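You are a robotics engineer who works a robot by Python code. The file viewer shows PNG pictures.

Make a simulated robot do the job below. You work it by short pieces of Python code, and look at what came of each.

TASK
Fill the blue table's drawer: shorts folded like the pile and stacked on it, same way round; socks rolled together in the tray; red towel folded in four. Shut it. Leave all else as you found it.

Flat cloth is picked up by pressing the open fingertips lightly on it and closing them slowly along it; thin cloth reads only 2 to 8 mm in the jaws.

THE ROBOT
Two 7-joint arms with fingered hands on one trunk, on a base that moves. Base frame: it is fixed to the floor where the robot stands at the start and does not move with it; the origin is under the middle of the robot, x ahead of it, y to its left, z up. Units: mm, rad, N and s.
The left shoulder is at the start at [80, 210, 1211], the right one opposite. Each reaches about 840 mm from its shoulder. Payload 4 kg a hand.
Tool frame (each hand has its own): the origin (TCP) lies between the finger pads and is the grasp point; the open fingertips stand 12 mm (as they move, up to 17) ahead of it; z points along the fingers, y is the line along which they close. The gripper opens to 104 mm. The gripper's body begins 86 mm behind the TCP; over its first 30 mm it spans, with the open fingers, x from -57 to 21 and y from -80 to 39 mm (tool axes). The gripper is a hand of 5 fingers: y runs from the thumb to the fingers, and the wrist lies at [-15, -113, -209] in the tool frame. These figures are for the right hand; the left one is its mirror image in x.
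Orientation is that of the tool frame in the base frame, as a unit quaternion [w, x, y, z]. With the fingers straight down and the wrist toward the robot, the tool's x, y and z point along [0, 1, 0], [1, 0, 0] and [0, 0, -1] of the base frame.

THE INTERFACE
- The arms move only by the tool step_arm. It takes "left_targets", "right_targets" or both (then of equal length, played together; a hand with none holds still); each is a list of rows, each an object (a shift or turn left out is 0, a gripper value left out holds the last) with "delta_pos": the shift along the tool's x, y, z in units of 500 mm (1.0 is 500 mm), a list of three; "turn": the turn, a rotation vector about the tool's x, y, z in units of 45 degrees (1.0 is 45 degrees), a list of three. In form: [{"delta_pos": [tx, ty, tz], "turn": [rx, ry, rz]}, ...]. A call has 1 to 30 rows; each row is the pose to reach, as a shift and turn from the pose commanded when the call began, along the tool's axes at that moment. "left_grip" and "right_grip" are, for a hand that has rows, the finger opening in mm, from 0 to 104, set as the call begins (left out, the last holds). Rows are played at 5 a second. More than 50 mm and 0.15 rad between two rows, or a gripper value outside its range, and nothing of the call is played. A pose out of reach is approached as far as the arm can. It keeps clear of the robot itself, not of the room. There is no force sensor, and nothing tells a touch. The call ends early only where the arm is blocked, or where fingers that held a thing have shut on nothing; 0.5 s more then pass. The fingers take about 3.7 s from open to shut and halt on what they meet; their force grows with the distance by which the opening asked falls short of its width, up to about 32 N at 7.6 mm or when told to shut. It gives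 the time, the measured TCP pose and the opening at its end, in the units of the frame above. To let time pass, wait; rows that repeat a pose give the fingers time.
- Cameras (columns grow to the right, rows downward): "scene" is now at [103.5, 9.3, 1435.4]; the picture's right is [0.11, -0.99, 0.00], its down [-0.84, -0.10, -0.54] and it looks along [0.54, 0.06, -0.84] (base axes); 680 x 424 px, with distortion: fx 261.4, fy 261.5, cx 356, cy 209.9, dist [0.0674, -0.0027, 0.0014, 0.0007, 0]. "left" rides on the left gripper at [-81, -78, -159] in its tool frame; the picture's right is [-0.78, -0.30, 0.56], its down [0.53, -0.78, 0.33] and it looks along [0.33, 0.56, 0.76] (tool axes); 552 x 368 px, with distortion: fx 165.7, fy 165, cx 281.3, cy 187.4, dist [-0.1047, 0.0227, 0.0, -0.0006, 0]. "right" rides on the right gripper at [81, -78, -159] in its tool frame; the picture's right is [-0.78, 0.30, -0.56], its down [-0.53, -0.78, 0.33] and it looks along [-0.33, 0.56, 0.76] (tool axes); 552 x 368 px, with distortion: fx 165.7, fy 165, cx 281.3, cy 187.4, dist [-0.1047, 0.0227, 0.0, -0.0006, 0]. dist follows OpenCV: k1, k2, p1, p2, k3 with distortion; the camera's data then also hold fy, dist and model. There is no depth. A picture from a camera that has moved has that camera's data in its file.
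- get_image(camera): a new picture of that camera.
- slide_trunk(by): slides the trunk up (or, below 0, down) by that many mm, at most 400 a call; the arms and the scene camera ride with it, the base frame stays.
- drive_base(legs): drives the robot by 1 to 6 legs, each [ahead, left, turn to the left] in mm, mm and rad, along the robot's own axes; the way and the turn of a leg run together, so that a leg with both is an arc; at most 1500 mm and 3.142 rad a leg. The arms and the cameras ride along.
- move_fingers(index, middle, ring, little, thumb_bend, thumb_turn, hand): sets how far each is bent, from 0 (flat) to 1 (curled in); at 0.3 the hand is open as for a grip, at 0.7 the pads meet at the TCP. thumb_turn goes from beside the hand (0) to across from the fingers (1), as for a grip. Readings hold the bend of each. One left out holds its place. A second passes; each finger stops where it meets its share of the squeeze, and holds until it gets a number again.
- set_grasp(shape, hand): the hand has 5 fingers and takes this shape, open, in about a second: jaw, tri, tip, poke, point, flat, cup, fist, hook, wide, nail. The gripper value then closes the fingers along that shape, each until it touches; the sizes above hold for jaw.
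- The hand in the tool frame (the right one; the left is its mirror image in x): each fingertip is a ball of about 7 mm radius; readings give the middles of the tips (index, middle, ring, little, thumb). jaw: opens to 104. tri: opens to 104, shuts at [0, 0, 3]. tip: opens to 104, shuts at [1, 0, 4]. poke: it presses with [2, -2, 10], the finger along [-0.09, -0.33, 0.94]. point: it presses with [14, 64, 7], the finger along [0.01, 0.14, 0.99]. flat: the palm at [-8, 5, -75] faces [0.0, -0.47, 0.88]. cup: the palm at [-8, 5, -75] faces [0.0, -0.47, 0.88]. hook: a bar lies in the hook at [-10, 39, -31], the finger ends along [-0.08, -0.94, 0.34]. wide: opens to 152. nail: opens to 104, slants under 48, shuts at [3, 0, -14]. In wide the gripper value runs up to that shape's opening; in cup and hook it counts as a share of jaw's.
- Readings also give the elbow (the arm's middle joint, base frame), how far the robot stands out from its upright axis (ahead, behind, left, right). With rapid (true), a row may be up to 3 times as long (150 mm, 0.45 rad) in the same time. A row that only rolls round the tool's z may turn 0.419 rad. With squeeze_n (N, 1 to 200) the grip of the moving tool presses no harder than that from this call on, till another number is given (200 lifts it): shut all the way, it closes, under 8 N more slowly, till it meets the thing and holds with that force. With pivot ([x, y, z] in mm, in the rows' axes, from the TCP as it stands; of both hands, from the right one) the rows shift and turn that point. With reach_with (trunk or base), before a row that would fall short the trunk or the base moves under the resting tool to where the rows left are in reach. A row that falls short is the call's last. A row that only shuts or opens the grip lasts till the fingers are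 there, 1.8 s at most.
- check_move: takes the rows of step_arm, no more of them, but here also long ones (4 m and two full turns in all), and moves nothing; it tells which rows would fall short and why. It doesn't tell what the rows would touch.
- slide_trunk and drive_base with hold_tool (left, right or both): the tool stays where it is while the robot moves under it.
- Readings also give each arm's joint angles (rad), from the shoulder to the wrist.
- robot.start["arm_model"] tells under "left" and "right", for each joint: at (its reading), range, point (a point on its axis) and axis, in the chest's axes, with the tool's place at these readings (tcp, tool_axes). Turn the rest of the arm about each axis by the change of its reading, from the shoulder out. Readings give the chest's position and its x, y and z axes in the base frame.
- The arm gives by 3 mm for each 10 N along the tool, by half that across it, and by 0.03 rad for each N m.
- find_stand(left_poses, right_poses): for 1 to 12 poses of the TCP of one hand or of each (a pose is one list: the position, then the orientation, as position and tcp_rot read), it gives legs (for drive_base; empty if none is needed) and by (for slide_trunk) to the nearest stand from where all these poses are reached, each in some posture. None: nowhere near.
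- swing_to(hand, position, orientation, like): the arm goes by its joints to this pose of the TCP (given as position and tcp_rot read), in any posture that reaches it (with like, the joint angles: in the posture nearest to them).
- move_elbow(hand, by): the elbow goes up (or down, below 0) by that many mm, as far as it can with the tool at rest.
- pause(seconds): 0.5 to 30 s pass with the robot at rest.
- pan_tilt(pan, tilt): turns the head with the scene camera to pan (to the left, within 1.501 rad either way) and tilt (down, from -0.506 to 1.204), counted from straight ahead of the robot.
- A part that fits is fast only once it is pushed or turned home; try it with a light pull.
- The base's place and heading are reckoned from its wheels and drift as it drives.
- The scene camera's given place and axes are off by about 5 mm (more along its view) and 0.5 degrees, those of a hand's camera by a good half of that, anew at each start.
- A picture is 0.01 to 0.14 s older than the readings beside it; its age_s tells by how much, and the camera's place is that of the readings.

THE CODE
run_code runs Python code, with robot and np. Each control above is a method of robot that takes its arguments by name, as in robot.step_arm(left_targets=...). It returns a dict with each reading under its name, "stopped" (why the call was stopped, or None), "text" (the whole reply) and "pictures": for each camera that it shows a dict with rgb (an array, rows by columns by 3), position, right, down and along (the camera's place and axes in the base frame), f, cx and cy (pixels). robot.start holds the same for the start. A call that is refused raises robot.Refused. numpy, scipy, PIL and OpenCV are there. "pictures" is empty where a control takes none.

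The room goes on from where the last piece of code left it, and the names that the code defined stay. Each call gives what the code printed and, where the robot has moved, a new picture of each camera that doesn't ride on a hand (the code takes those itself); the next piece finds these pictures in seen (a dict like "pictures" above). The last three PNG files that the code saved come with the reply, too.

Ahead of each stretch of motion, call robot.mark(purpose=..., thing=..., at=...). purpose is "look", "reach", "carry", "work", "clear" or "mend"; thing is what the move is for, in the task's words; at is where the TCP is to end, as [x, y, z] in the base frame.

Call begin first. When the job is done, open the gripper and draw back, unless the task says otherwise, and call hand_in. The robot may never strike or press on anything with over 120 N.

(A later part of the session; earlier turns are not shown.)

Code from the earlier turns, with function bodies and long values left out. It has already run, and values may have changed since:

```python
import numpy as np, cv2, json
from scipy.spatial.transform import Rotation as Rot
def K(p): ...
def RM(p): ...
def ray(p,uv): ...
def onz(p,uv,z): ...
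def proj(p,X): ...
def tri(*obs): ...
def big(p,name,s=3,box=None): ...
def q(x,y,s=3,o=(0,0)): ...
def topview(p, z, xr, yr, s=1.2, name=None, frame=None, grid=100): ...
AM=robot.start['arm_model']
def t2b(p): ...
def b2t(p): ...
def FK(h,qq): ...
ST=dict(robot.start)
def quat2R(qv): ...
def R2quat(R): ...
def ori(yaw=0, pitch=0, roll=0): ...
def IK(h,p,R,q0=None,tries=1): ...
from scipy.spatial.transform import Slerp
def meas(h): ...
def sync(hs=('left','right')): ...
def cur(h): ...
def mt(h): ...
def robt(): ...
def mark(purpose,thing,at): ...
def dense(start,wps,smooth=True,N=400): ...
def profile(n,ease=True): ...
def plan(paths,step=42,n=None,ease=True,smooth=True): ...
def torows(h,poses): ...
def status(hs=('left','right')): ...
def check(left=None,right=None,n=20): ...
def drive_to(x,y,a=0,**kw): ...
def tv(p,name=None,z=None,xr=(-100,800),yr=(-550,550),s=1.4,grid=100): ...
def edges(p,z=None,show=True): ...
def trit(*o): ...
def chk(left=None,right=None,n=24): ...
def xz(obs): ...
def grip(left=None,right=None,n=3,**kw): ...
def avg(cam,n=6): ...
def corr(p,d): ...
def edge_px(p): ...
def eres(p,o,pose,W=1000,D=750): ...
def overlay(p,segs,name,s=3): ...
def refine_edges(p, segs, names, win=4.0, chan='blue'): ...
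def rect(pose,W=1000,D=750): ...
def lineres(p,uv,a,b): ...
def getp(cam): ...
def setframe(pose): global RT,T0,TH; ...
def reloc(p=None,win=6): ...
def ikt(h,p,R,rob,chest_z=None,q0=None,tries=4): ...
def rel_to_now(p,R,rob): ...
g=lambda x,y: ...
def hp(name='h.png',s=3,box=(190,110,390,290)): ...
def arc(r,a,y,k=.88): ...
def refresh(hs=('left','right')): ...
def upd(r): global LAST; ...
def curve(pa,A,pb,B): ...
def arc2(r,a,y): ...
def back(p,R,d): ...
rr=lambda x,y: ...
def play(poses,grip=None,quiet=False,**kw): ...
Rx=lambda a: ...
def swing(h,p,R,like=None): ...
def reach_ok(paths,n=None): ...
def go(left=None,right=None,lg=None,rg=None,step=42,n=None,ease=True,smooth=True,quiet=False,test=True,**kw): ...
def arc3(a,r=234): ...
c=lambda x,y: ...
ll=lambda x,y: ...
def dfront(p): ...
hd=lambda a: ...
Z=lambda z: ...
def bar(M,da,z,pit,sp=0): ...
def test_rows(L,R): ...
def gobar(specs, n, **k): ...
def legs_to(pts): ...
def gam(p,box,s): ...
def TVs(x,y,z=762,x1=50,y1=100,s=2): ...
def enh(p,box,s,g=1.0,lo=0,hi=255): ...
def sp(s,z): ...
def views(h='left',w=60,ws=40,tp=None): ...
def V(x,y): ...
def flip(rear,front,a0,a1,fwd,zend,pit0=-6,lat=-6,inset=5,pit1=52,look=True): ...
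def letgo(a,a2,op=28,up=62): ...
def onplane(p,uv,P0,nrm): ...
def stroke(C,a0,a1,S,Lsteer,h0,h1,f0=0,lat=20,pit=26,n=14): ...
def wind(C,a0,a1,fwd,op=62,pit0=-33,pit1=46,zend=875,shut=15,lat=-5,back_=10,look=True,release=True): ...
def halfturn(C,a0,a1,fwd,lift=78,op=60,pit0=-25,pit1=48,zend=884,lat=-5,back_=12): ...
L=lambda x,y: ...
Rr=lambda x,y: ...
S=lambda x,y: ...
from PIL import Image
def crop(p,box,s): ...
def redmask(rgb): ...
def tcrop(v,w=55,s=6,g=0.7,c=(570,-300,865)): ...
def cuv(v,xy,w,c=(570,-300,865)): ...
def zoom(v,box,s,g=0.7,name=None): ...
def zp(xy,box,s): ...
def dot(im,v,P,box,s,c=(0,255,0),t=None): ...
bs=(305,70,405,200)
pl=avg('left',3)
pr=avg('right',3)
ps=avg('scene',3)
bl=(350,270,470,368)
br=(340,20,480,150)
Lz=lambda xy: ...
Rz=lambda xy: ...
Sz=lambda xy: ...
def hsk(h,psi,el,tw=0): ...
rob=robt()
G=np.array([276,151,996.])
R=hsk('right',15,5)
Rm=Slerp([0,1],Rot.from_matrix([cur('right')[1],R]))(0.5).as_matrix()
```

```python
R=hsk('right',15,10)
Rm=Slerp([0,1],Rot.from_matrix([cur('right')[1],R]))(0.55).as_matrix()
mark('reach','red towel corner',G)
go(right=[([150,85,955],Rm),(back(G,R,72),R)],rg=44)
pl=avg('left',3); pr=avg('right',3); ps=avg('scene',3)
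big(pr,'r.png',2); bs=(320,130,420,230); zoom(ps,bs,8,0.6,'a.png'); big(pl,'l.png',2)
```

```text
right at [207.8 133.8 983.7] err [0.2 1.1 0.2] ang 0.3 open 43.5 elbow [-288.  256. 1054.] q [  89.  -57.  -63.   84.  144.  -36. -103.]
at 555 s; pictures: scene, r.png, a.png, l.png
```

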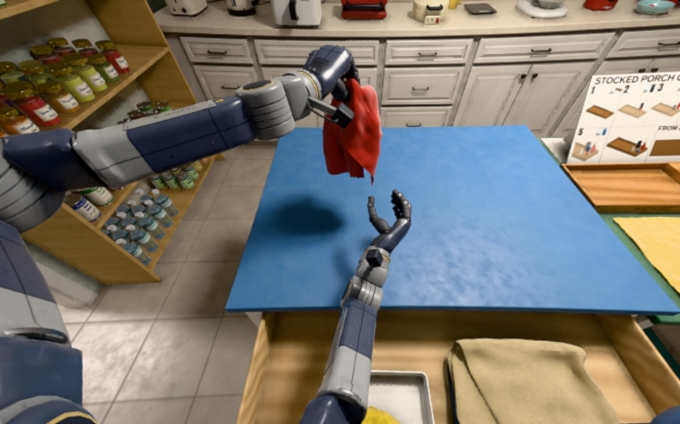

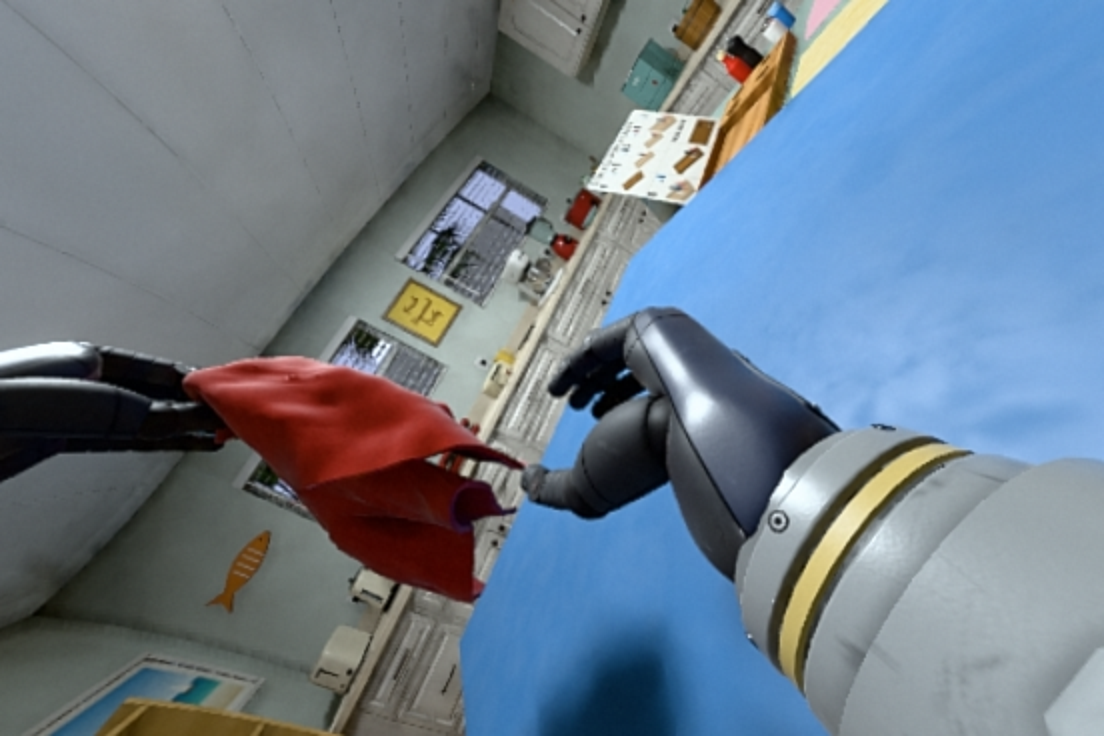

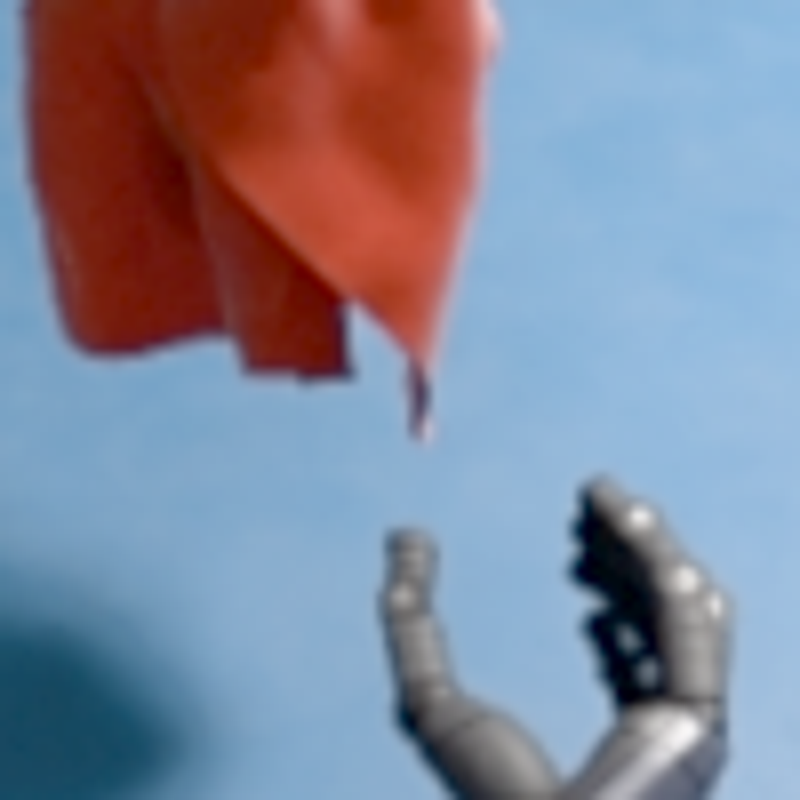

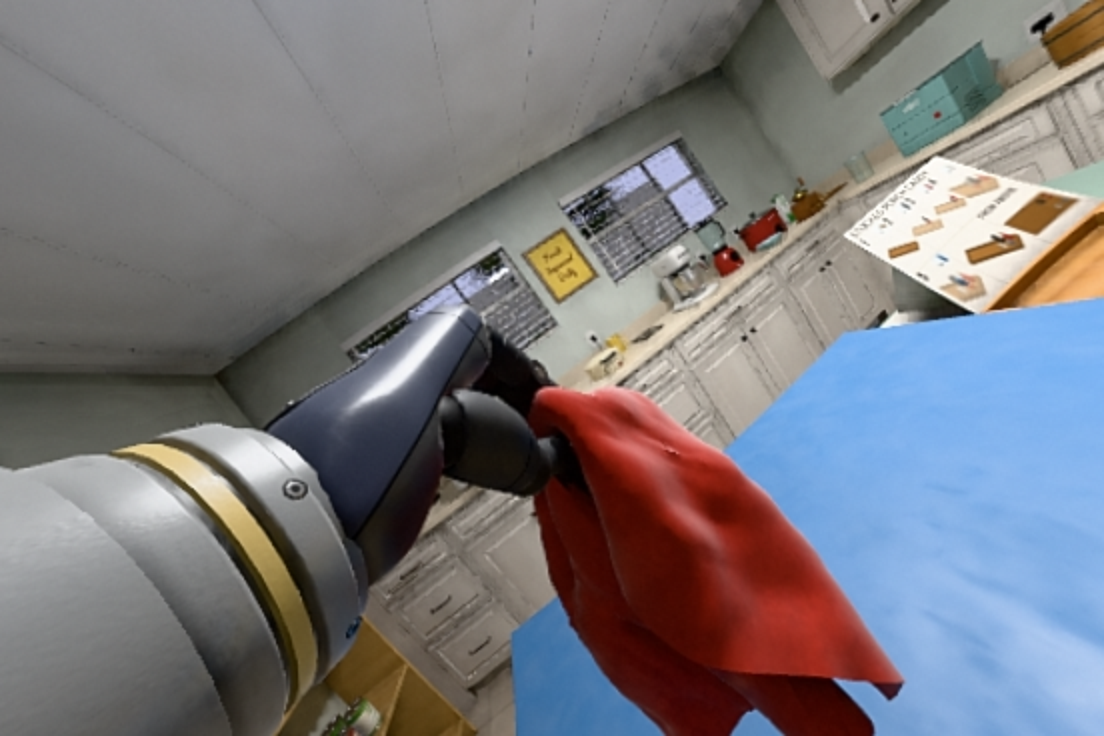

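```python
br=(135,170,285,310); zoom(pr,br,7,0.55,'r.png')
print('tip',trit((pr,(522/2-.5,467/2-.5)),(ps,zp((420,442),bs,8))))
print('tip2',trit((pr,(517/2-.5,511/2-.5)),(ps,zp((305,385),bs,8))),trit((pr,(517/2-.5,511/2-.5)),(ps,zp((355,378),bs,8))))
print('pleat',trit((pr,(452/2-.5,450/2-.5)),(ps,zp((425,365),bs,8))))
```

```text
tip (array([253.3, 158.7, 984.1]), [0.5, 0.5])
tip2 (array([308.1, 192.8, 959.6]), [2.2, 2.2]) (array([305.9, 184.1, 962.1]), [6.5, 6.5])
pleat (array([ 234.4,  164.4, 1033. ]), [3.3, 3.3])
at 555 s; pictures: r.png
```

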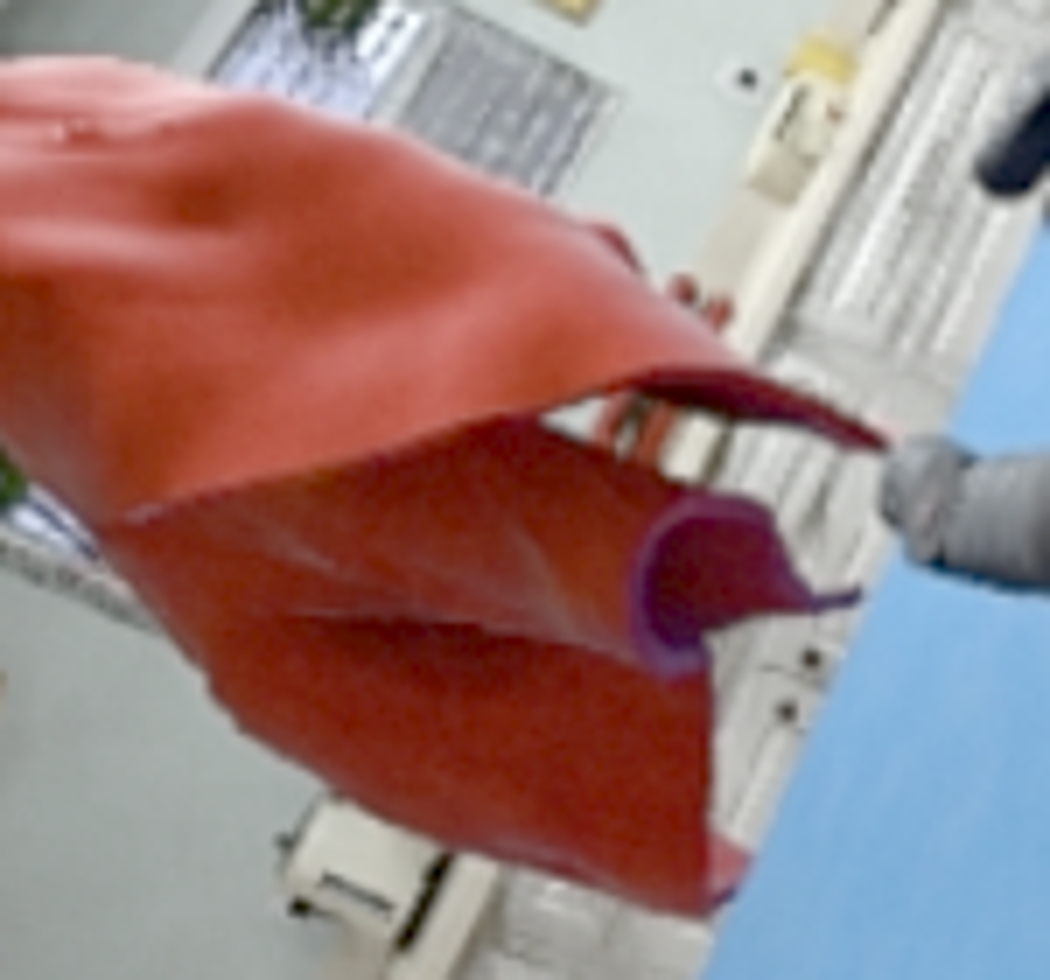

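```python
for P in ([270,153,966],[253,159,984]):
    print(P,(np.array(proj(pr,t2b(P))).ravel()+.5)*2,(np.array(proj(pl,t2b(P))).ravel()+.5)*2)
print(trit((pl,(890/2-.5,699/2-.5)),(ps,zp((420,442),bs,8))),trit((pl,(890/2-.5,699/2-.5)),(pr,(522/2-.5,467/2-.5))))
ps1=getp('scene');pr1=getp('right');pl1=getp('left')
W=Image.new('RGB',(1800,600))
W.paste(zoom(pr1,(215,195,290,270),8,0.55),(0,0));W.paste(zoom(ps1,(340,140,415,215),8,0.55),(600,0));W.paste(zoom(pl1,(395,293,470,368),8,0.55),(1200,0));W.save('a.png')
```

```text
[270, 153, 966] [541.3 469.4] [897.8 696.7]
[253, 159, 984] [521.8 468.3] [920.5 719.7]
(array([270.7, 157.4, 967.6]), [0.1, 0.1]) (array([264.3, 159. , 981.4]), [1.4, 1.4])
at 555 s; pictures: a.png
```

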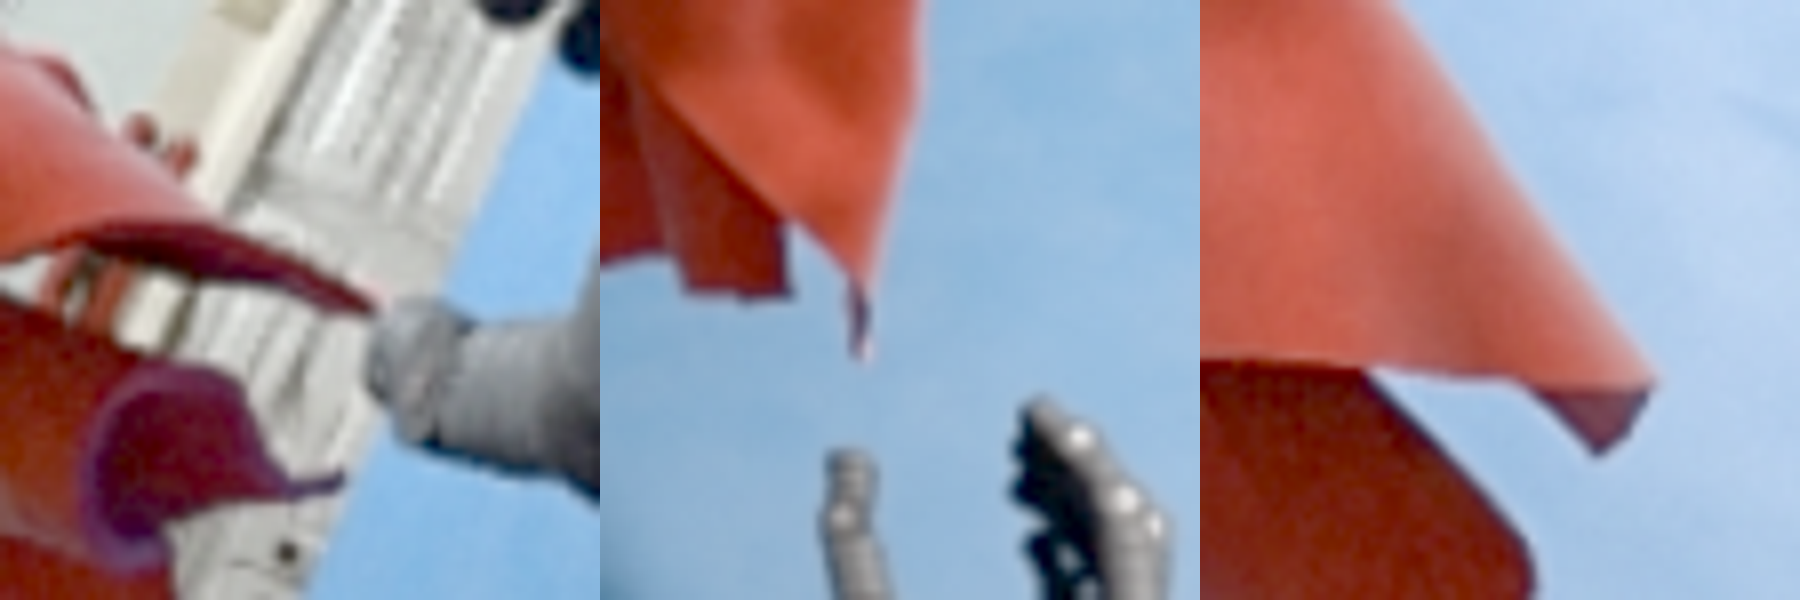

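```python
G=np.array([274,154,993.])
go(right=[(back(G,R,35)+[0,2,0],R),(G,R)],step=28)
pr=getp('right');ps=getp('scene');pl=getp('left')
def tri3(name='a.png',h='right',w=45,tp=None):
    tp=cur(h)[0] if tp is None else tp
    W=Image.new('RGB',(1800,600))
    for i,c in enumerate(('left','right','scene')):
        v=avg(c,2);u=np.array(proj(v,t2b(tp))).ravel()
        if not np.all(np.abs(u)<2000): continue
        b=(int(u[0]-w),int(u[1]-w),int(u[0]+w),int(u[1]+w))
        W.paste(zoom(v,b,1,0.55).resize((600,600),Image.BICUBIC),(600*i,0))
    W.save(name)
tri3('a.png')
grip(right=0,n=8)
tri3('b.png')
```

```text
right at [274.7 154.9 993. ] err [0.7 0.9 0. ] ang 0.3 open 43.5 elbow [-225.  258. 1065.] q [ 103.  -60.  -71.   71.  142.  -37. -109.]
right at [273.9 154.9 993.2] err [-0.1  0.9  0.2] ang 0.3 open 0.0 elbow [-226.  258. 1065.] q [ 103.  -60.  -71.   71.  142.  -37. -109.]
at 561 s; pictures: scene, a.png, b.png
```

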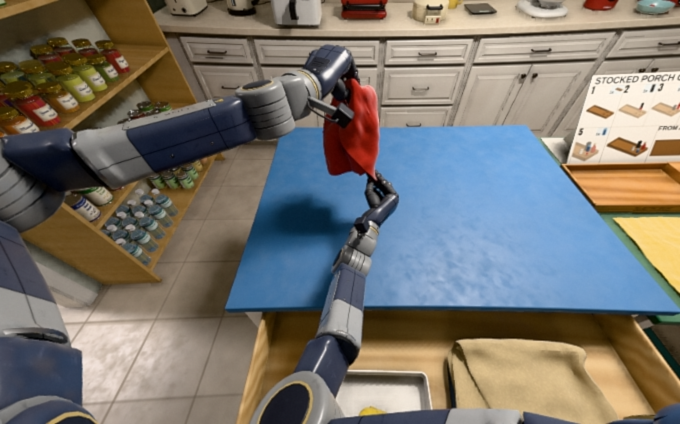

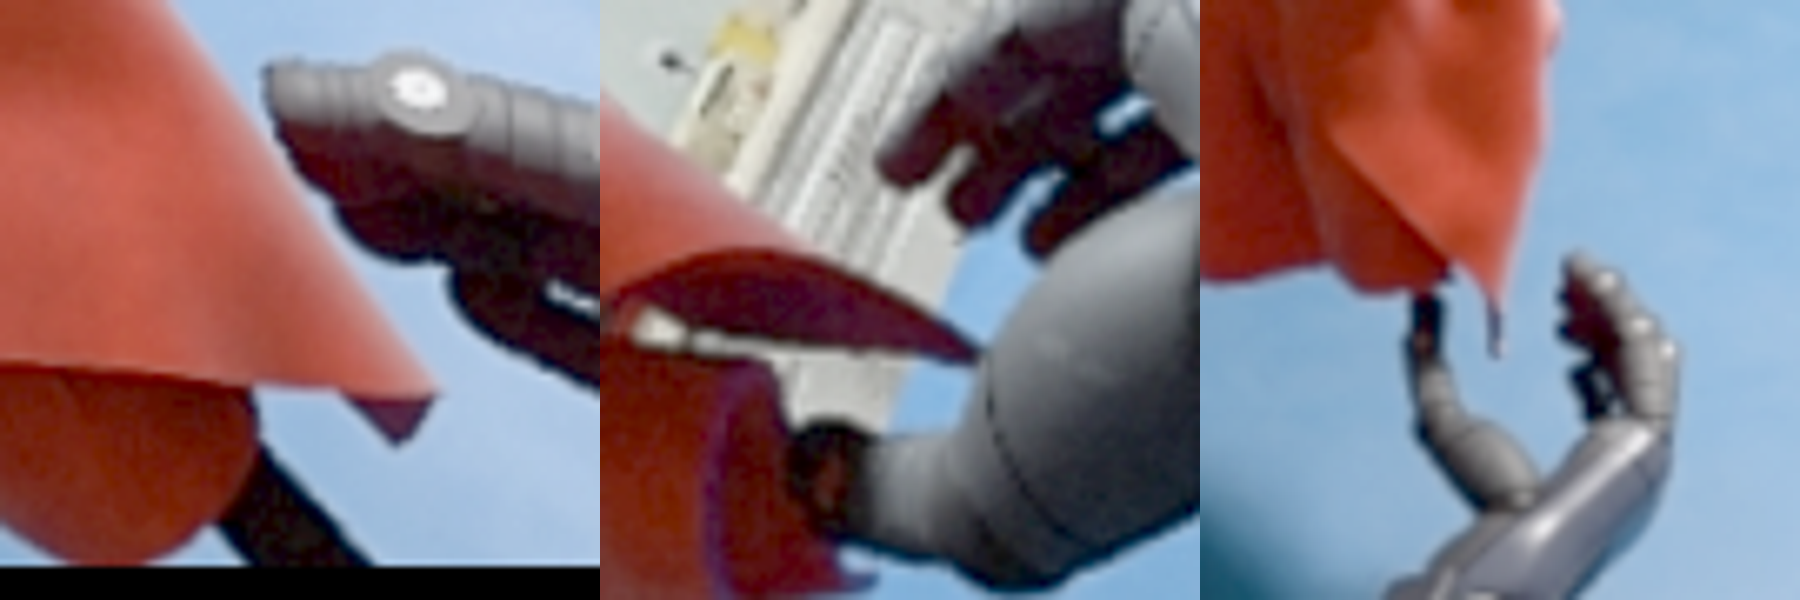

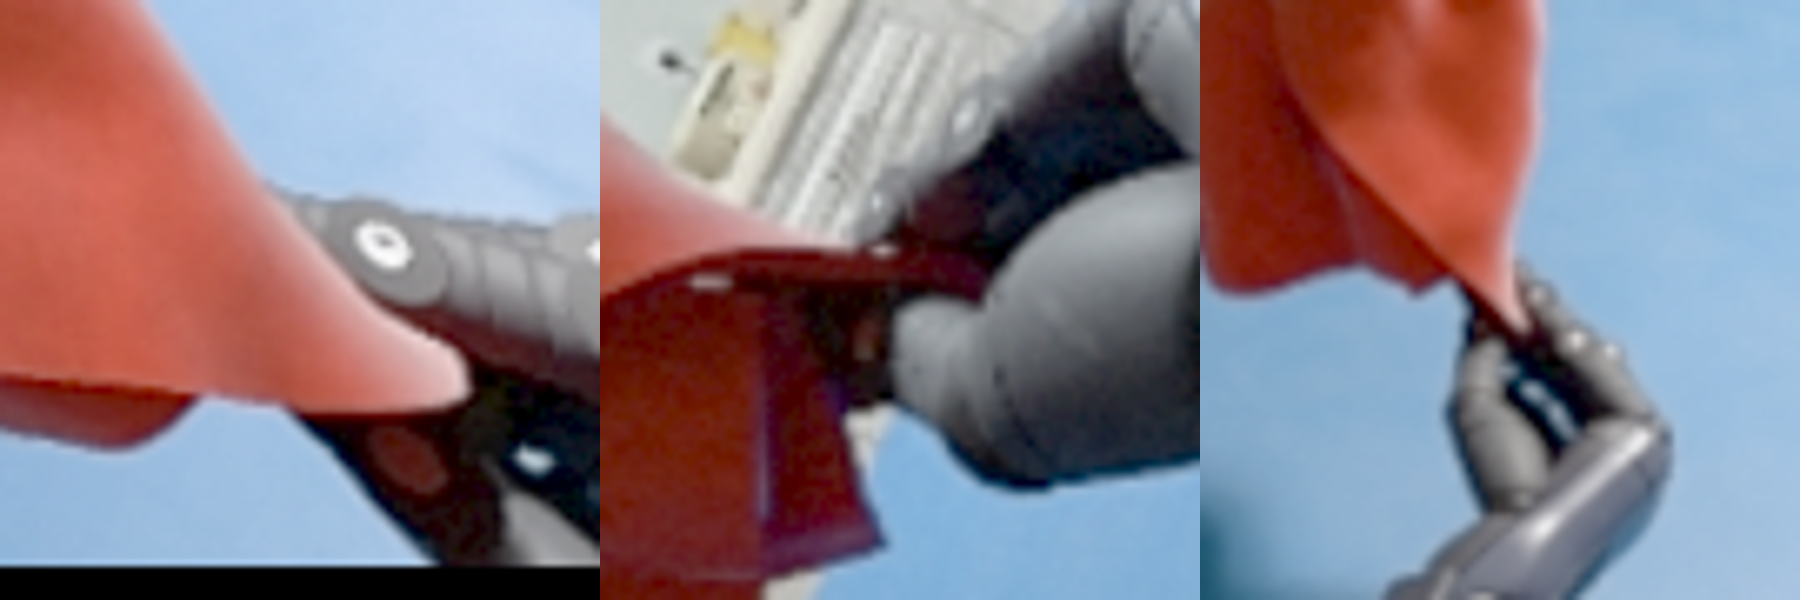

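```python
R0=cur('right')[1];R1=ori(28,58)
sl=Slerp([0,1],Rot.from_matrix([R0,R1]))
mark('work','red towel',[210,90,1345])
pathR=[([278,90,1050],sl(.4).as_matrix()),([280,35,1160],sl(.85).as_matrix()),([275,40,1230],R1)]
print(reach_ok({'right':pathR+[([210,90,1345],R1)]}))
go(right=pathR,left=[([320,215,1240],None)],step=38)
ps=getp('scene');big(ps,'a.png',2)
```

```text
CHECK: right hand would fall short: row 8, 9, 10, 11, 12, 13, 14, 15, 16, 17, 18, 19, 20, 21, 22, 23, 24 (row 8: joint 1 at its end (1 is at the shoulder); short by 13.0 mm and 0.105 rad; another posture of the arm reaches the last pose; with reach_with the robot looks for a place from which the rows are in reach)
False
Traceback (most recent call last):
  File "code190", line 6, in <module>
    go(right=pathR,left=[([320,215,1240],None)],step=38)
    ~~^^^^^^^^^^^^^^^^^^^^^^^^^^^^^^^^^^^^^^^^^^^^^^^^^^
  File "code64", line 19, in go
    raise RuntimeError('not played: '+' | '.join(l for l in r['text'].split('\n') if 'fingertips' not in l)[:500])
RuntimeError: not played: right hand would fall short: row 7, 8, 9, 10, 11, 12, 13, 14, 15, 16, 17 (row 7: joint 1 at its end (1 is at the shoulder); short by 14.0 mm and 0.105 rad; another posture of the arm reaches the last pose; with reach_with the robot looks for a place from which the rows are in reach)
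at 561 s; pictures: scene
```

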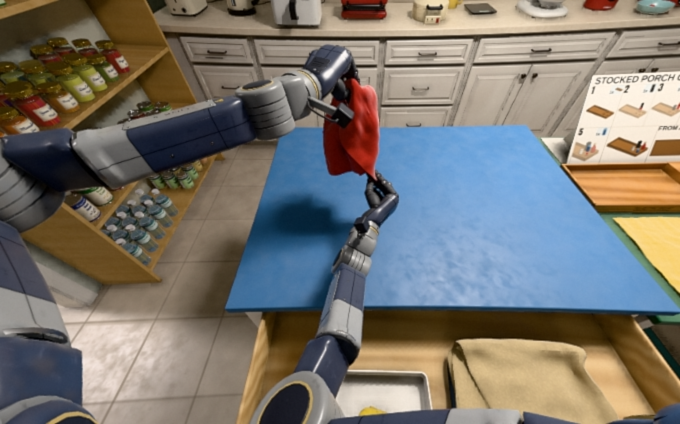

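```python
print(np.degrees(np.array(robot.start['arm_model']['right']['range'])).round().tolist())
qn=np.array(ST['right_joint angles'])
Rm2=Slerp([0,1],Rot.from_matrix([ori(59,0),R0]))(0.55).as_matrix()
top=([210,90,1345],R1)
for nm,pth in (('rot first',[([262,120,1000],sl(.5).as_matrix()),([255,95,1030],R1),([260,60,1150],R1),top]),
               ('retrace',[([235,125,1010],Rm2),([230,95,1040],ori(40,45)),([250,60,1150],R1),top]),
               ('rot first2',[([240,110,1030],sl(.6).as_matrix()),([230,70,1090],R1),([240,50,1180],R1),top])):
    print(nm,reach_ok({'right':pth}))
print(ikt('right',top[0],top[1],robt(),q0=np.radians([10,80,-60,100,20,-30,-40])))
print(ikt('right',[255,95,1030],R1,robt(),q0=qn,tries=1))
```

```text
[[-107.0, 107.0], [-66.0, 124.0], [-147.0, 147.0], [2.0, 147.0], [-164.0, 164.0], [-115.0, 115.0], [-172.0, 172.0]]
CHECK: right hand would fall short: row 10, 11, 12, 13, 14, 15, 16, 17, 18, 19, 20, 21, 22, 23, 24 (row 10: joint 1 at its end (1 is at the shoulder); short by 4.0 mm and 0.052 rad; another posture of the arm reaches the last pose; with reach_with the robot looks for a place from which the rows are in reach)
rot first False
CHECK: right hand would fall short: row 9, 10, 11, 12, 13, 14, 15, 16, 17, 18, 19, 20, 21, 22, 23, 24 (row 9: joint 1 at its end (1 is at the shoulder); short by 7.0 mm and 0.157 rad; another posture of the arm reaches the last pose; with reach_with the robot looks for a place from which the rows are in reach)
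retrace False
CHECK: right hand would fall short: row 13, 14, 15, 16, 17, 18, 19, 20, 21, 22, 23, 24 (row 13: joint 1 at its end (1 is at the shoulder); short by 13.0 mm and 0.122 rad; another posture of the arm reaches the last pose; with reach_with the robot looks for a place from which the rows are in reach)
rot first2 False
(array([ 28.,  68., -25., 108.,  45., -65.,  12.]), np.float64(0.0), array([ -37., -142., 1082.]))
(array([106., -27., -90., 104.,  60., -44., -80.]), np.float64(40.8), array([-249.,  135.,  943.]))
at 561 s; pictures: scene
```

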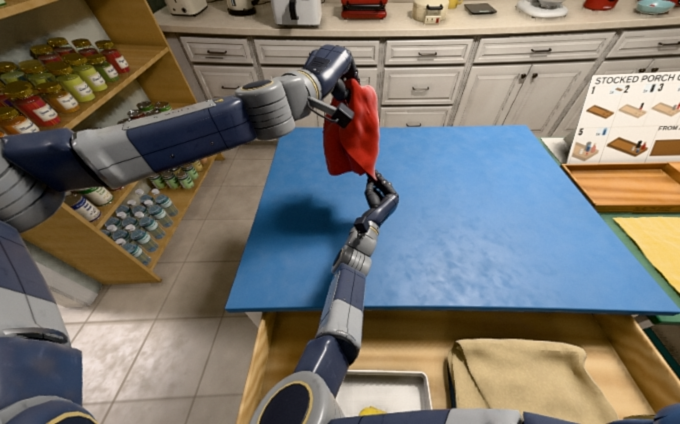

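```python
def simswing(h,q0,q1,n=10):
    rob=robt();cz=ST['chest position'][2];Rr=Rot.from_euler('z',rob[2]).as_matrix();o=np.array([rob[0],rob[1],cz])
    for t in np.linspace(0,1,n+1):
        a,b,pts=FK(h,np.radians(np.array(q0)*(1-t)+np.array(q1)*t))
        print(round(t,2),(Rr@a+o).round(),'z',(Rr@b)[:,2].round(2),'x',(Rr@b)[:,0].round(2),'elbow',(Rr@pts[3]+o).round())
simswing('right',np.degrees(qn),[28,68,-25,108,45,-65,12])
```

```text
0.0 [272. 150. 996.] z [0.9 0.2 0.2] x [-0.2 -0.   1. ] elbow [-224.  257. 1065.]
0.1 [231. 140. 947.] z [0.9 0.4 0.1] x [-0.2  0.1  1. ] elbow [-262.  224. 1011.]
0.2 [200. 120. 917.] z [0.8 0.6 0. ] x [-0.2  0.3  0.9] elbow [-291.  175.  967.]
0.3 [181.  95. 905.] z [ 0.7  0.7 -0.1] x [-0.3  0.4  0.8] elbow [-305.  114.  934.]
0.4 [176.  68. 910.] z [ 0.6  0.8 -0.3] x [-0.4  0.5  0.8] elbow [-302.   49.  914.]
0.5 [183.  43. 932.] z [ 0.5  0.8 -0.4] x [-0.4  0.6  0.7] elbow [-282.  -15.  909.]
0.6 [200.  25. 974.] z [ 0.4  0.7 -0.6] x [-0.5  0.7  0.5] elbow [-246.  -72.  918.]
0.7 [ 221.   19. 1038.] z [ 0.4  0.6 -0.7] x [-0.5  0.8  0.3] elbow [-198. -116.  940.]
0.8 [ 239.   27. 1122.] z [ 0.5  0.5 -0.7] x [-0.5  0.8  0.2] elbow [-143. -143.  976.]
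0.9 [ 240.   51. 1225.] z [ 0.6  0.4 -0.7] x [-0.5  0.9  0.1] elbow [ -88. -152. 1024.]
1.0 [ 215.   86. 1339.] z [ 0.8  0.4 -0.5] x [-0.5  0.9 -0. ] elbow [ -39. -143. 1080.]
at 561 s; pictures: none, as the robot has not moved
```

```python
mark('clear','red towel',[230,440,1050])
go(left=[([335,280,1120],ori(-28,38)),([325,335,1020],ori(-28,25))],step=42)
grip(left=62,n=5)
go(left=[([300,385,1045],ori(-28,28)),([215,440,1050],ori(-25,40))],step=40)
ps=getp('scene');big(ps,'a.png',2)
```

```text
left at [ 325.8  335.6 1019.1] err [ 0.8  0.6 -0.9] ang 0.3 open 0.0 elbow [ -48.  615. 1286.] q [  40.  103. -116.   82.   50.   -9.   62.]
left at [ 325.7  335.7 1019.2] err [ 0.7  0.7 -0.8] ang 0.3 open 61.8 elbow [ -48.  614. 1287.] q [  40.  103. -116.   82.   50.   -9.   62.]
left at [ 215.4  440.5 1049.7] err [ 0.4  0.5 -0.3] ang 0.2 open 61.8 elbow [-230.  713. 1157.] q [ 81.  79. -98. 109.  46. -10.  31.]
at 567 s; pictures: scene, a.png
```

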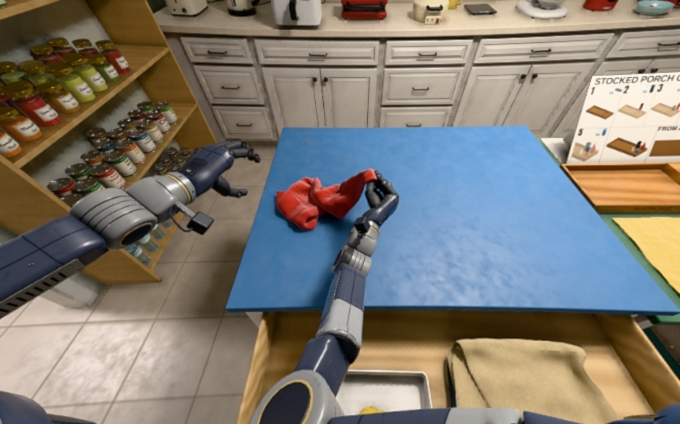

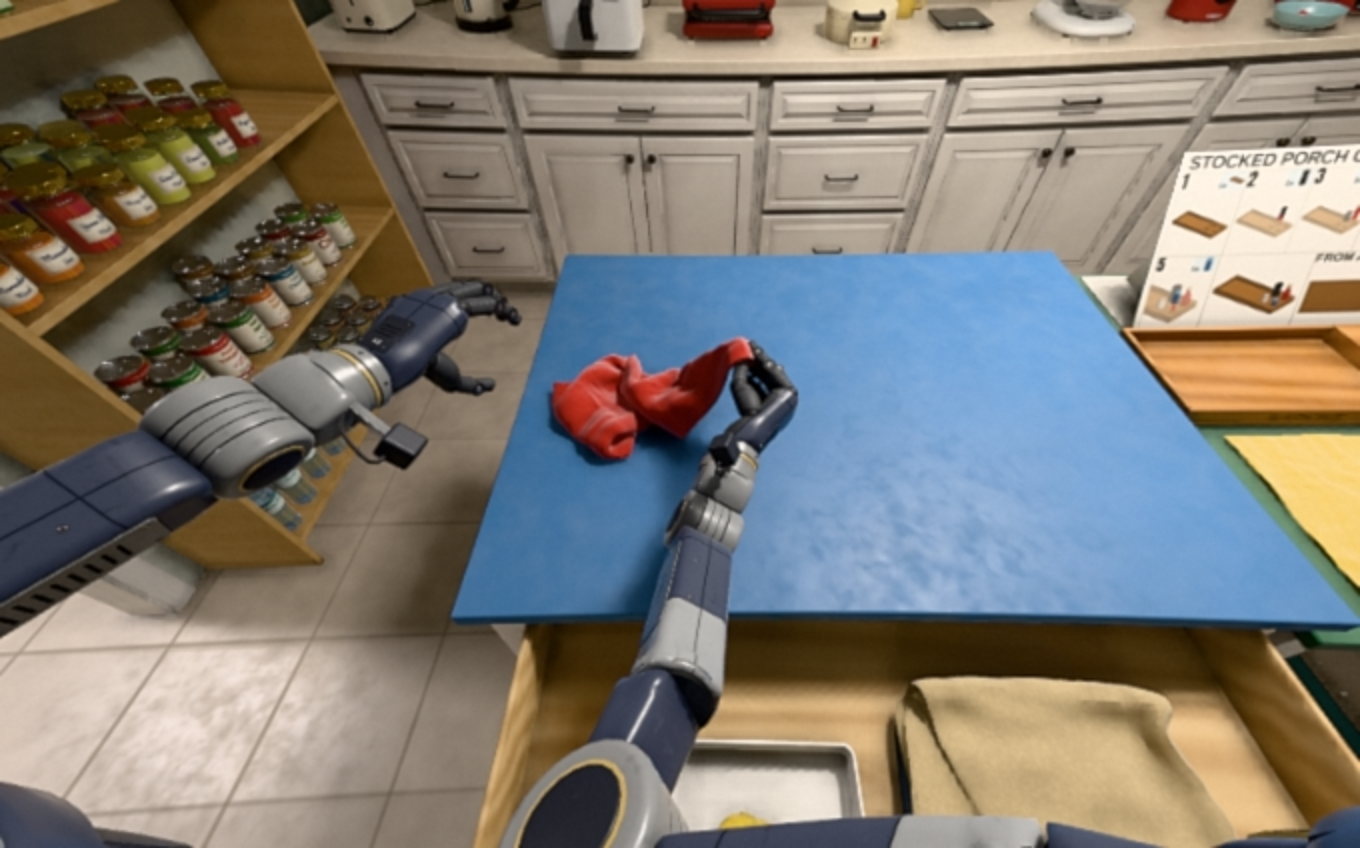

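```python
mark('work','red towel',[210,100,1345])
try:
    swing('right',[210,100,1345],R1,like=[26,68,-25,108,45,-65,12])
except robot.Refused as e: print('refused',e)
ps=avg('scene',2);big(ps,'a.png',2)
pl=avg('left',2);big(pl,'l.png',2)
```

```text
refused it found no way there; nothing moved
at 567 s; pictures: scene, a.png, l.png
```

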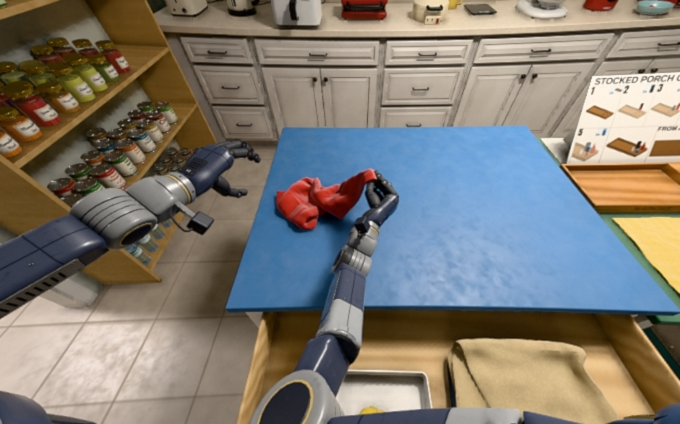

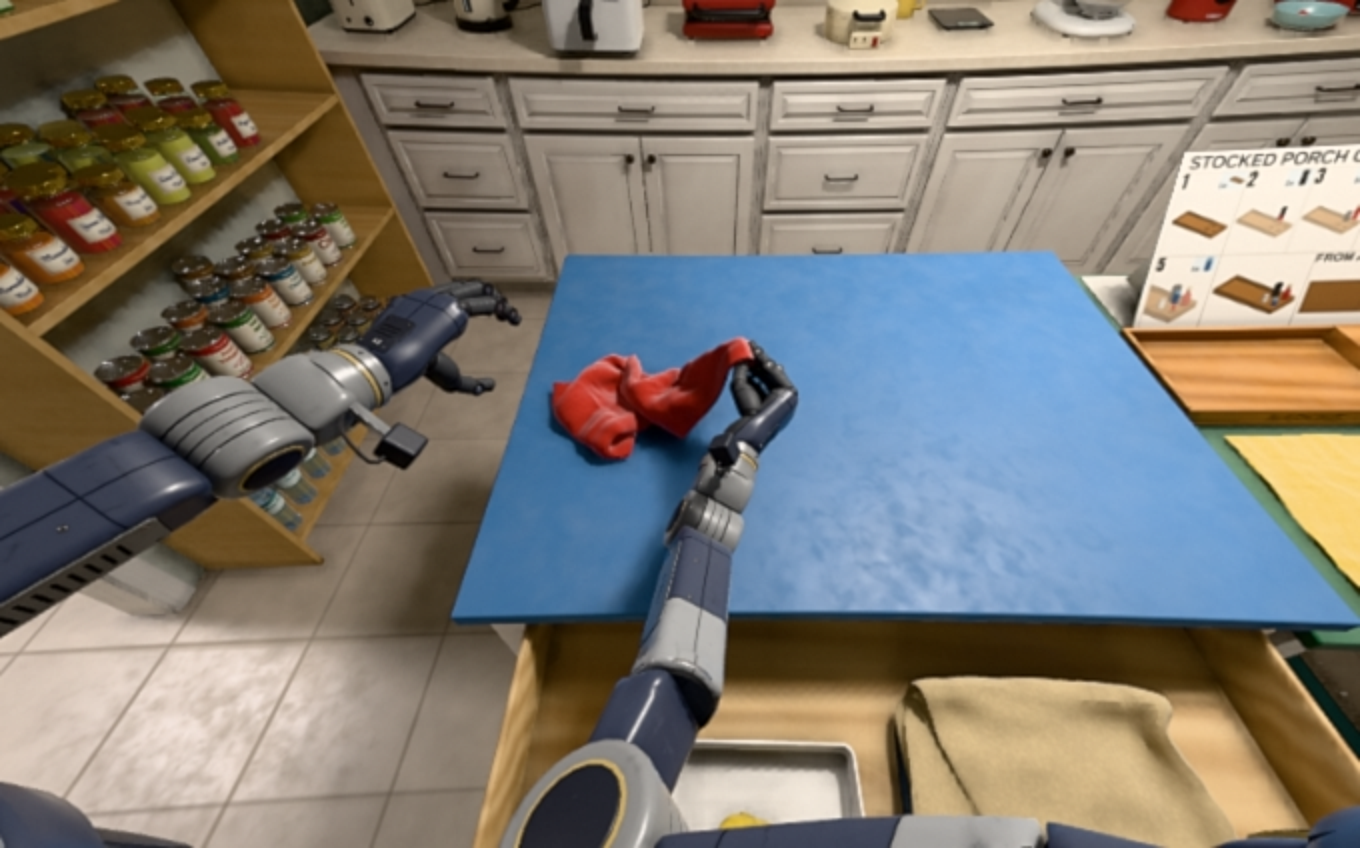

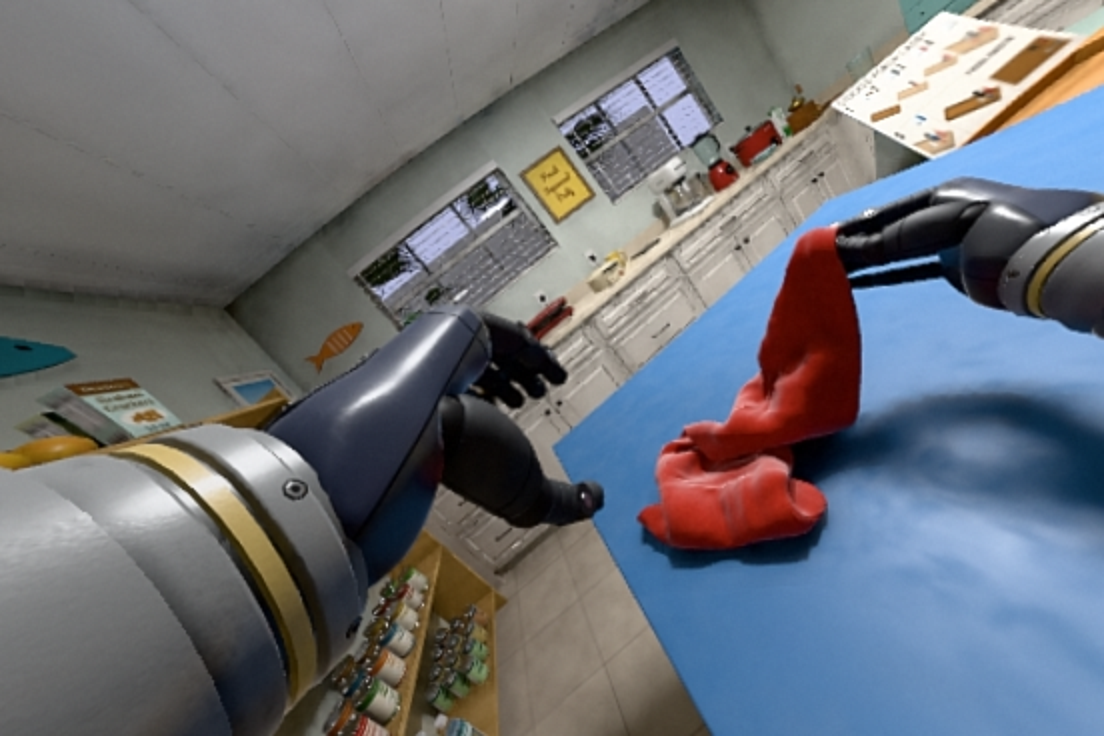

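```python
from scipy.optimize import minimize
def fkt(h,qd):
    rob=robt();cz=ST['chest position'][2];Rr=Rot.from_euler('z',rob[2]).as_matrix();o=np.array([rob[0],rob[1],cz])
    a,b,pts=FK(h,np.radians(qd));return Rr@a+o,Rr@b,Rr@pts[3]+o
qa=np.degrees(ST['right_joint angles'])
def swingcost(h,qa,qb,n=10):
    P=np.array([fkt(h,qa+(qb-qa)*t)[0] for t in np.linspace(0,1,n+1)])
    dip=min(P[0,2],P[-1,2])-P[:,2].min();d=P[-1]-P[0];d/=np.linalg.norm(d)
    dev=np.linalg.norm(np.cross(P-P[0],d),axis=1).max();return dip,dev
rg=np.degrees(np.array(AM['right']['range']))
def cost(qb):
    a,b,e=fkt('right',qb);dip,dev=swingcost('right',qa,qb,8)
    return np.sum(((a-[210,100,1345])/[40,40,20])**2)+(np.degrees(Rot.from_matrix(R1.T@b).magnitude())/25)**2+(max(0,dip-35)/4)**2+(max(0,dev-170)/5)**2+(max(0,25-qb[1])/3)**2
for q0_ in ([26,68,-25,108,45,-65,12],[-20,70,20,110,30,-50,-20],[50,90,-70,110,80,-50,30]):
    s=minimize(cost,np.array(q0_,float),method='L-BFGS-B',bounds=list(zip(rg[:,0]+8,rg[:,1]-8)),options=dict(maxiter=60))
    a,b,e=fkt('right',s.x);print(round(s.fun,1),s.x.round(),a.round(),b[:,2].round(2),b[:,0].round(2),e.round(),np.round(swingcost('right',qa,s.x)))
```

```text
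2.5 [ 52. 110. -64. 124.  26. -73.  96.] [ 164.   97. 1339.] [ 0.9  0.2 -0.5] [-0.1  1.   0.2] [-114. -241. 1304.] [ 37. 169.]
2.5 [ 51. 109. -64. 124.  26. -73.  95.] [ 164.   97. 1339.] [ 0.9  0.2 -0.5] [-0.1  1.   0.2] [-112. -241. 1300.] [ 37. 168.]
2.5 [ 51. 109. -64. 124.  26. -73.  95.] [ 164.   97. 1339.] [ 0.9  0.2 -0.5] [-0.1  1.   0.2] [-112. -241. 1299.] [ 37. 168.]
at 567 s; pictures: none, as the robot has not moved
```

```python
a,b,e=fkt('right',s.x)
try:
    swing('right',a,b,like=s.x)
except robot.Refused as e: print('refused',e)
ps=avg('scene',2);big(ps,'a.png',2)
pl=avg('left',2);big(pl,'l.png',2)
```

```text
refused it found no way there; nothing moved
at 567 s; pictures: scene, a.png, l.png
```

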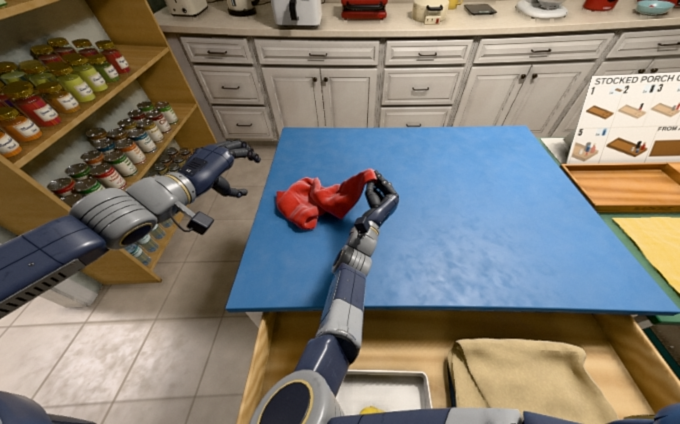

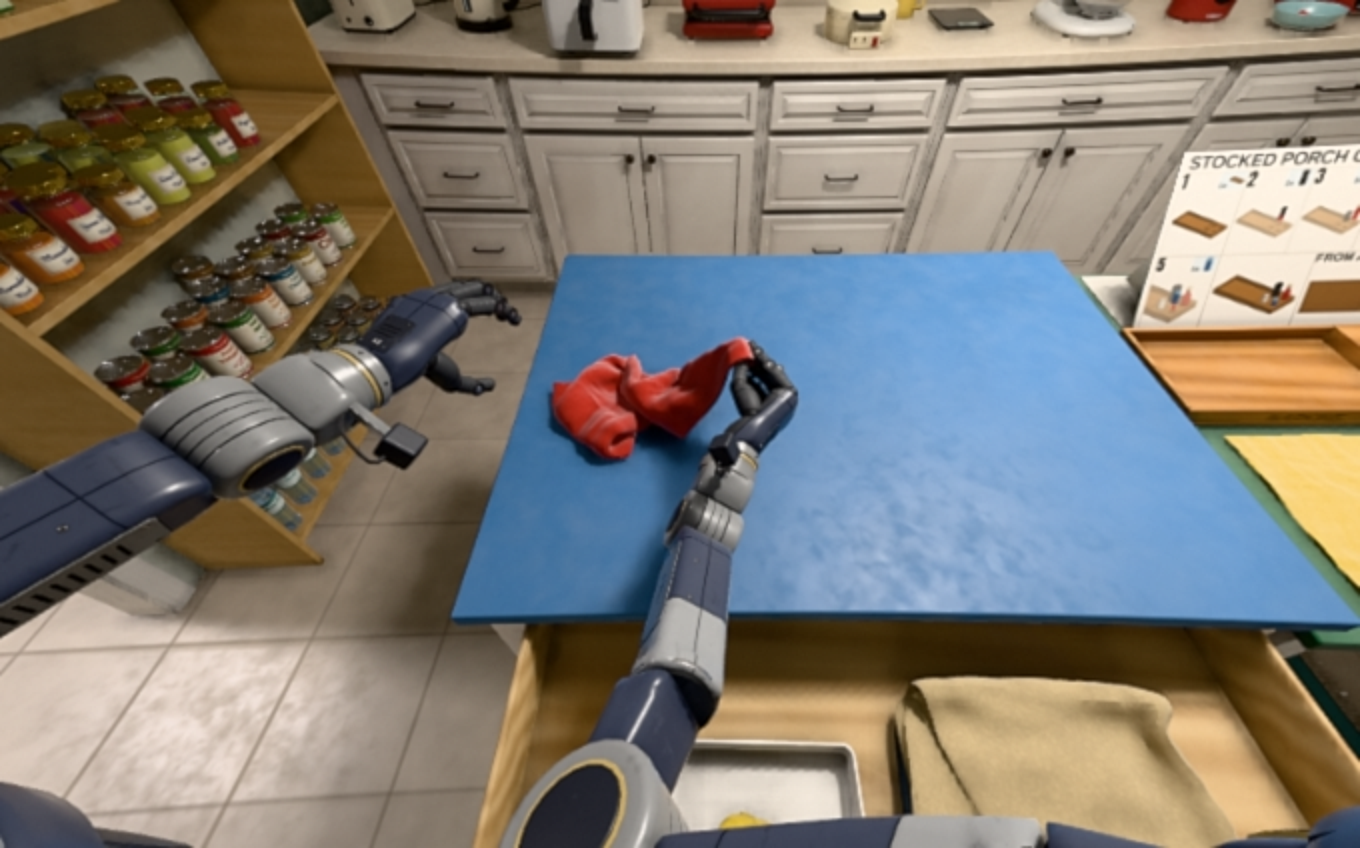

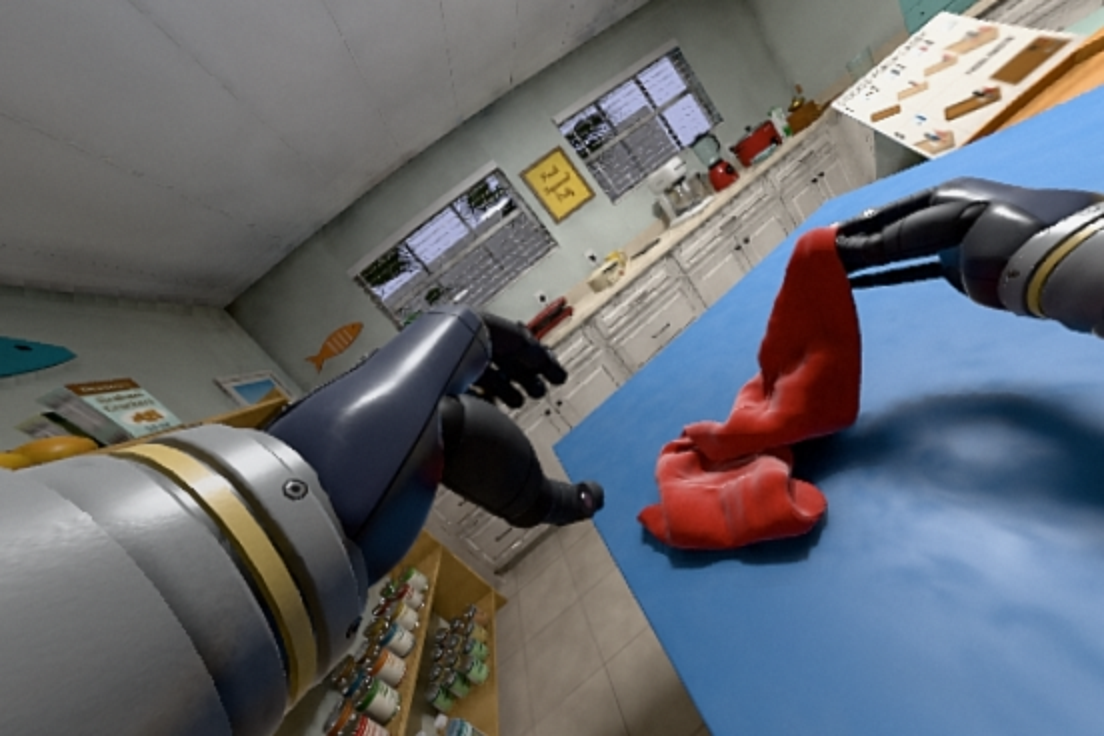

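```python
def cost(qb):
    a,b,e=fkt('right',qb);dip,dev=swingcost('right',qa,qb,8)
    return np.sum(((a-[170,60,1330])/[40,50,60])**2)+(np.degrees(Rot.from_matrix(R1.T@b).magnitude())/25)**2+(max(0,dip-35)/4)**2+(max(0,dev-170)/5)**2+(max(0,25-qb[1])/3)**2
for lo in (98,88,78):
    bd=list(zip(rg[:,0]+8,rg[:,1]-8));bd[0]=(lo,103)
    s=minimize(cost,np.array([100,70,-80,120,60,-50,30.]),method='L-BFGS-B',bounds=bd,options=dict(maxiter=80))
    a,b,e=fkt('right',s.x);print(round(s.fun,1),s.x.round(),a.round(),b[:,2].round(2),b[:,0].round(2),e.round(),np.round(swingcost('right',qa,s.x)))
    globals()['sw%d'%lo]=s.x
simswing('right',qa,sw88)
```

```text
7.2 [ 98.  51. -88. 132.  91.   1. -30.] [ 104.    6. 1235.] [ 0.9  0.4 -0.2] [-0.4  0.9  0. ] [-329. -228. 1019.] [ 17. 170.]
4.7 [ 88.  51. -81. 127.  77.  -3. -14.] [ 126.   21. 1242.] [ 0.9  0.5 -0.2] [-0.5  0.9  0. ] [-288. -234. 1018.] [ 30. 170.]
2.5 [ 78.  65. -70. 130.  27. -25.  51.] [ 139.   33. 1261.] [ 0.8  0.4 -0.4] [-0.4  0.9  0.1] [-240. -270. 1076.] [ 34. 173.]
0.0 [273. 149. 995.] z [0.9 0.2 0.2] x [-0.2 -0.   1. ] elbow [-223.  257. 1066.]
0.1 [260. 102. 973.] z [0.9 0.3 0.1] x [-0.2  0.1  1. ] elbow [-237.  226. 1018.]
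0.2 [248.  55. 965.] z [0.9 0.4 0.1] x [-0.2  0.3  0.9] elbow [-252.  186.  977.]
0.3 [236.  10. 972.] z [ 0.9  0.4 -0. ] x [-0.2  0.4  0.9] elbow [-265.  138.  944.]
0.4 [227. -29. 992.] z [ 0.9  0.4 -0.1] x [-0.2  0.6  0.8] elbow [-277.   85.  922.]
0.5 [ 217.  -58. 1025.] z [ 0.9  0.4 -0.2] x [-0.2  0.7  0.7] elbow [-287.   28.  911.]
0.6 [ 207.  -74. 1067.] z [ 0.9  0.4 -0.2] x [-0.2  0.8  0.6] elbow [-293.  -30.  911.]
0.7 [ 196.  -75. 1116.] z [ 0.9  0.4 -0.2] x [-0.2  0.8  0.5] elbow [-297.  -88.  923.]
0.8 [ 180.  -58. 1165.] z [ 0.9  0.4 -0.2] x [-0.3  0.9  0.3] elbow [-297. -143.  945.]
0.9 [ 157.  -25. 1209.] z [ 0.9  0.4 -0.2] x [-0.4  0.9  0.2] elbow [-294. -192.  977.]
1.0 [ 126.   21. 1242.] z [ 0.9  0.5 -0.2] x [-0.5  0.9  0. ] elbow [-288. -234. 1018.]
at 567 s; pictures: none, as the robot has not moved
```

```python
ok=False
for qq in (sw88,sw98):
    a,b,e=fkt('right',qq)
    try:
        swing('right',a,b,like=qq);ok=True;break
    except robot.Refused as e: print('refused',e)
if ok:
    go(right=[([200,100,1350],R1)],step=40)
    ps=avg('scene',2);big(ps,'a.png',2)
    pl=avg('left',2);big(pl,'l.png',2)
```

```text
refused it found no way there; nothing moved
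refused it found no way there; nothing moved
at 567 s; pictures: scene
```

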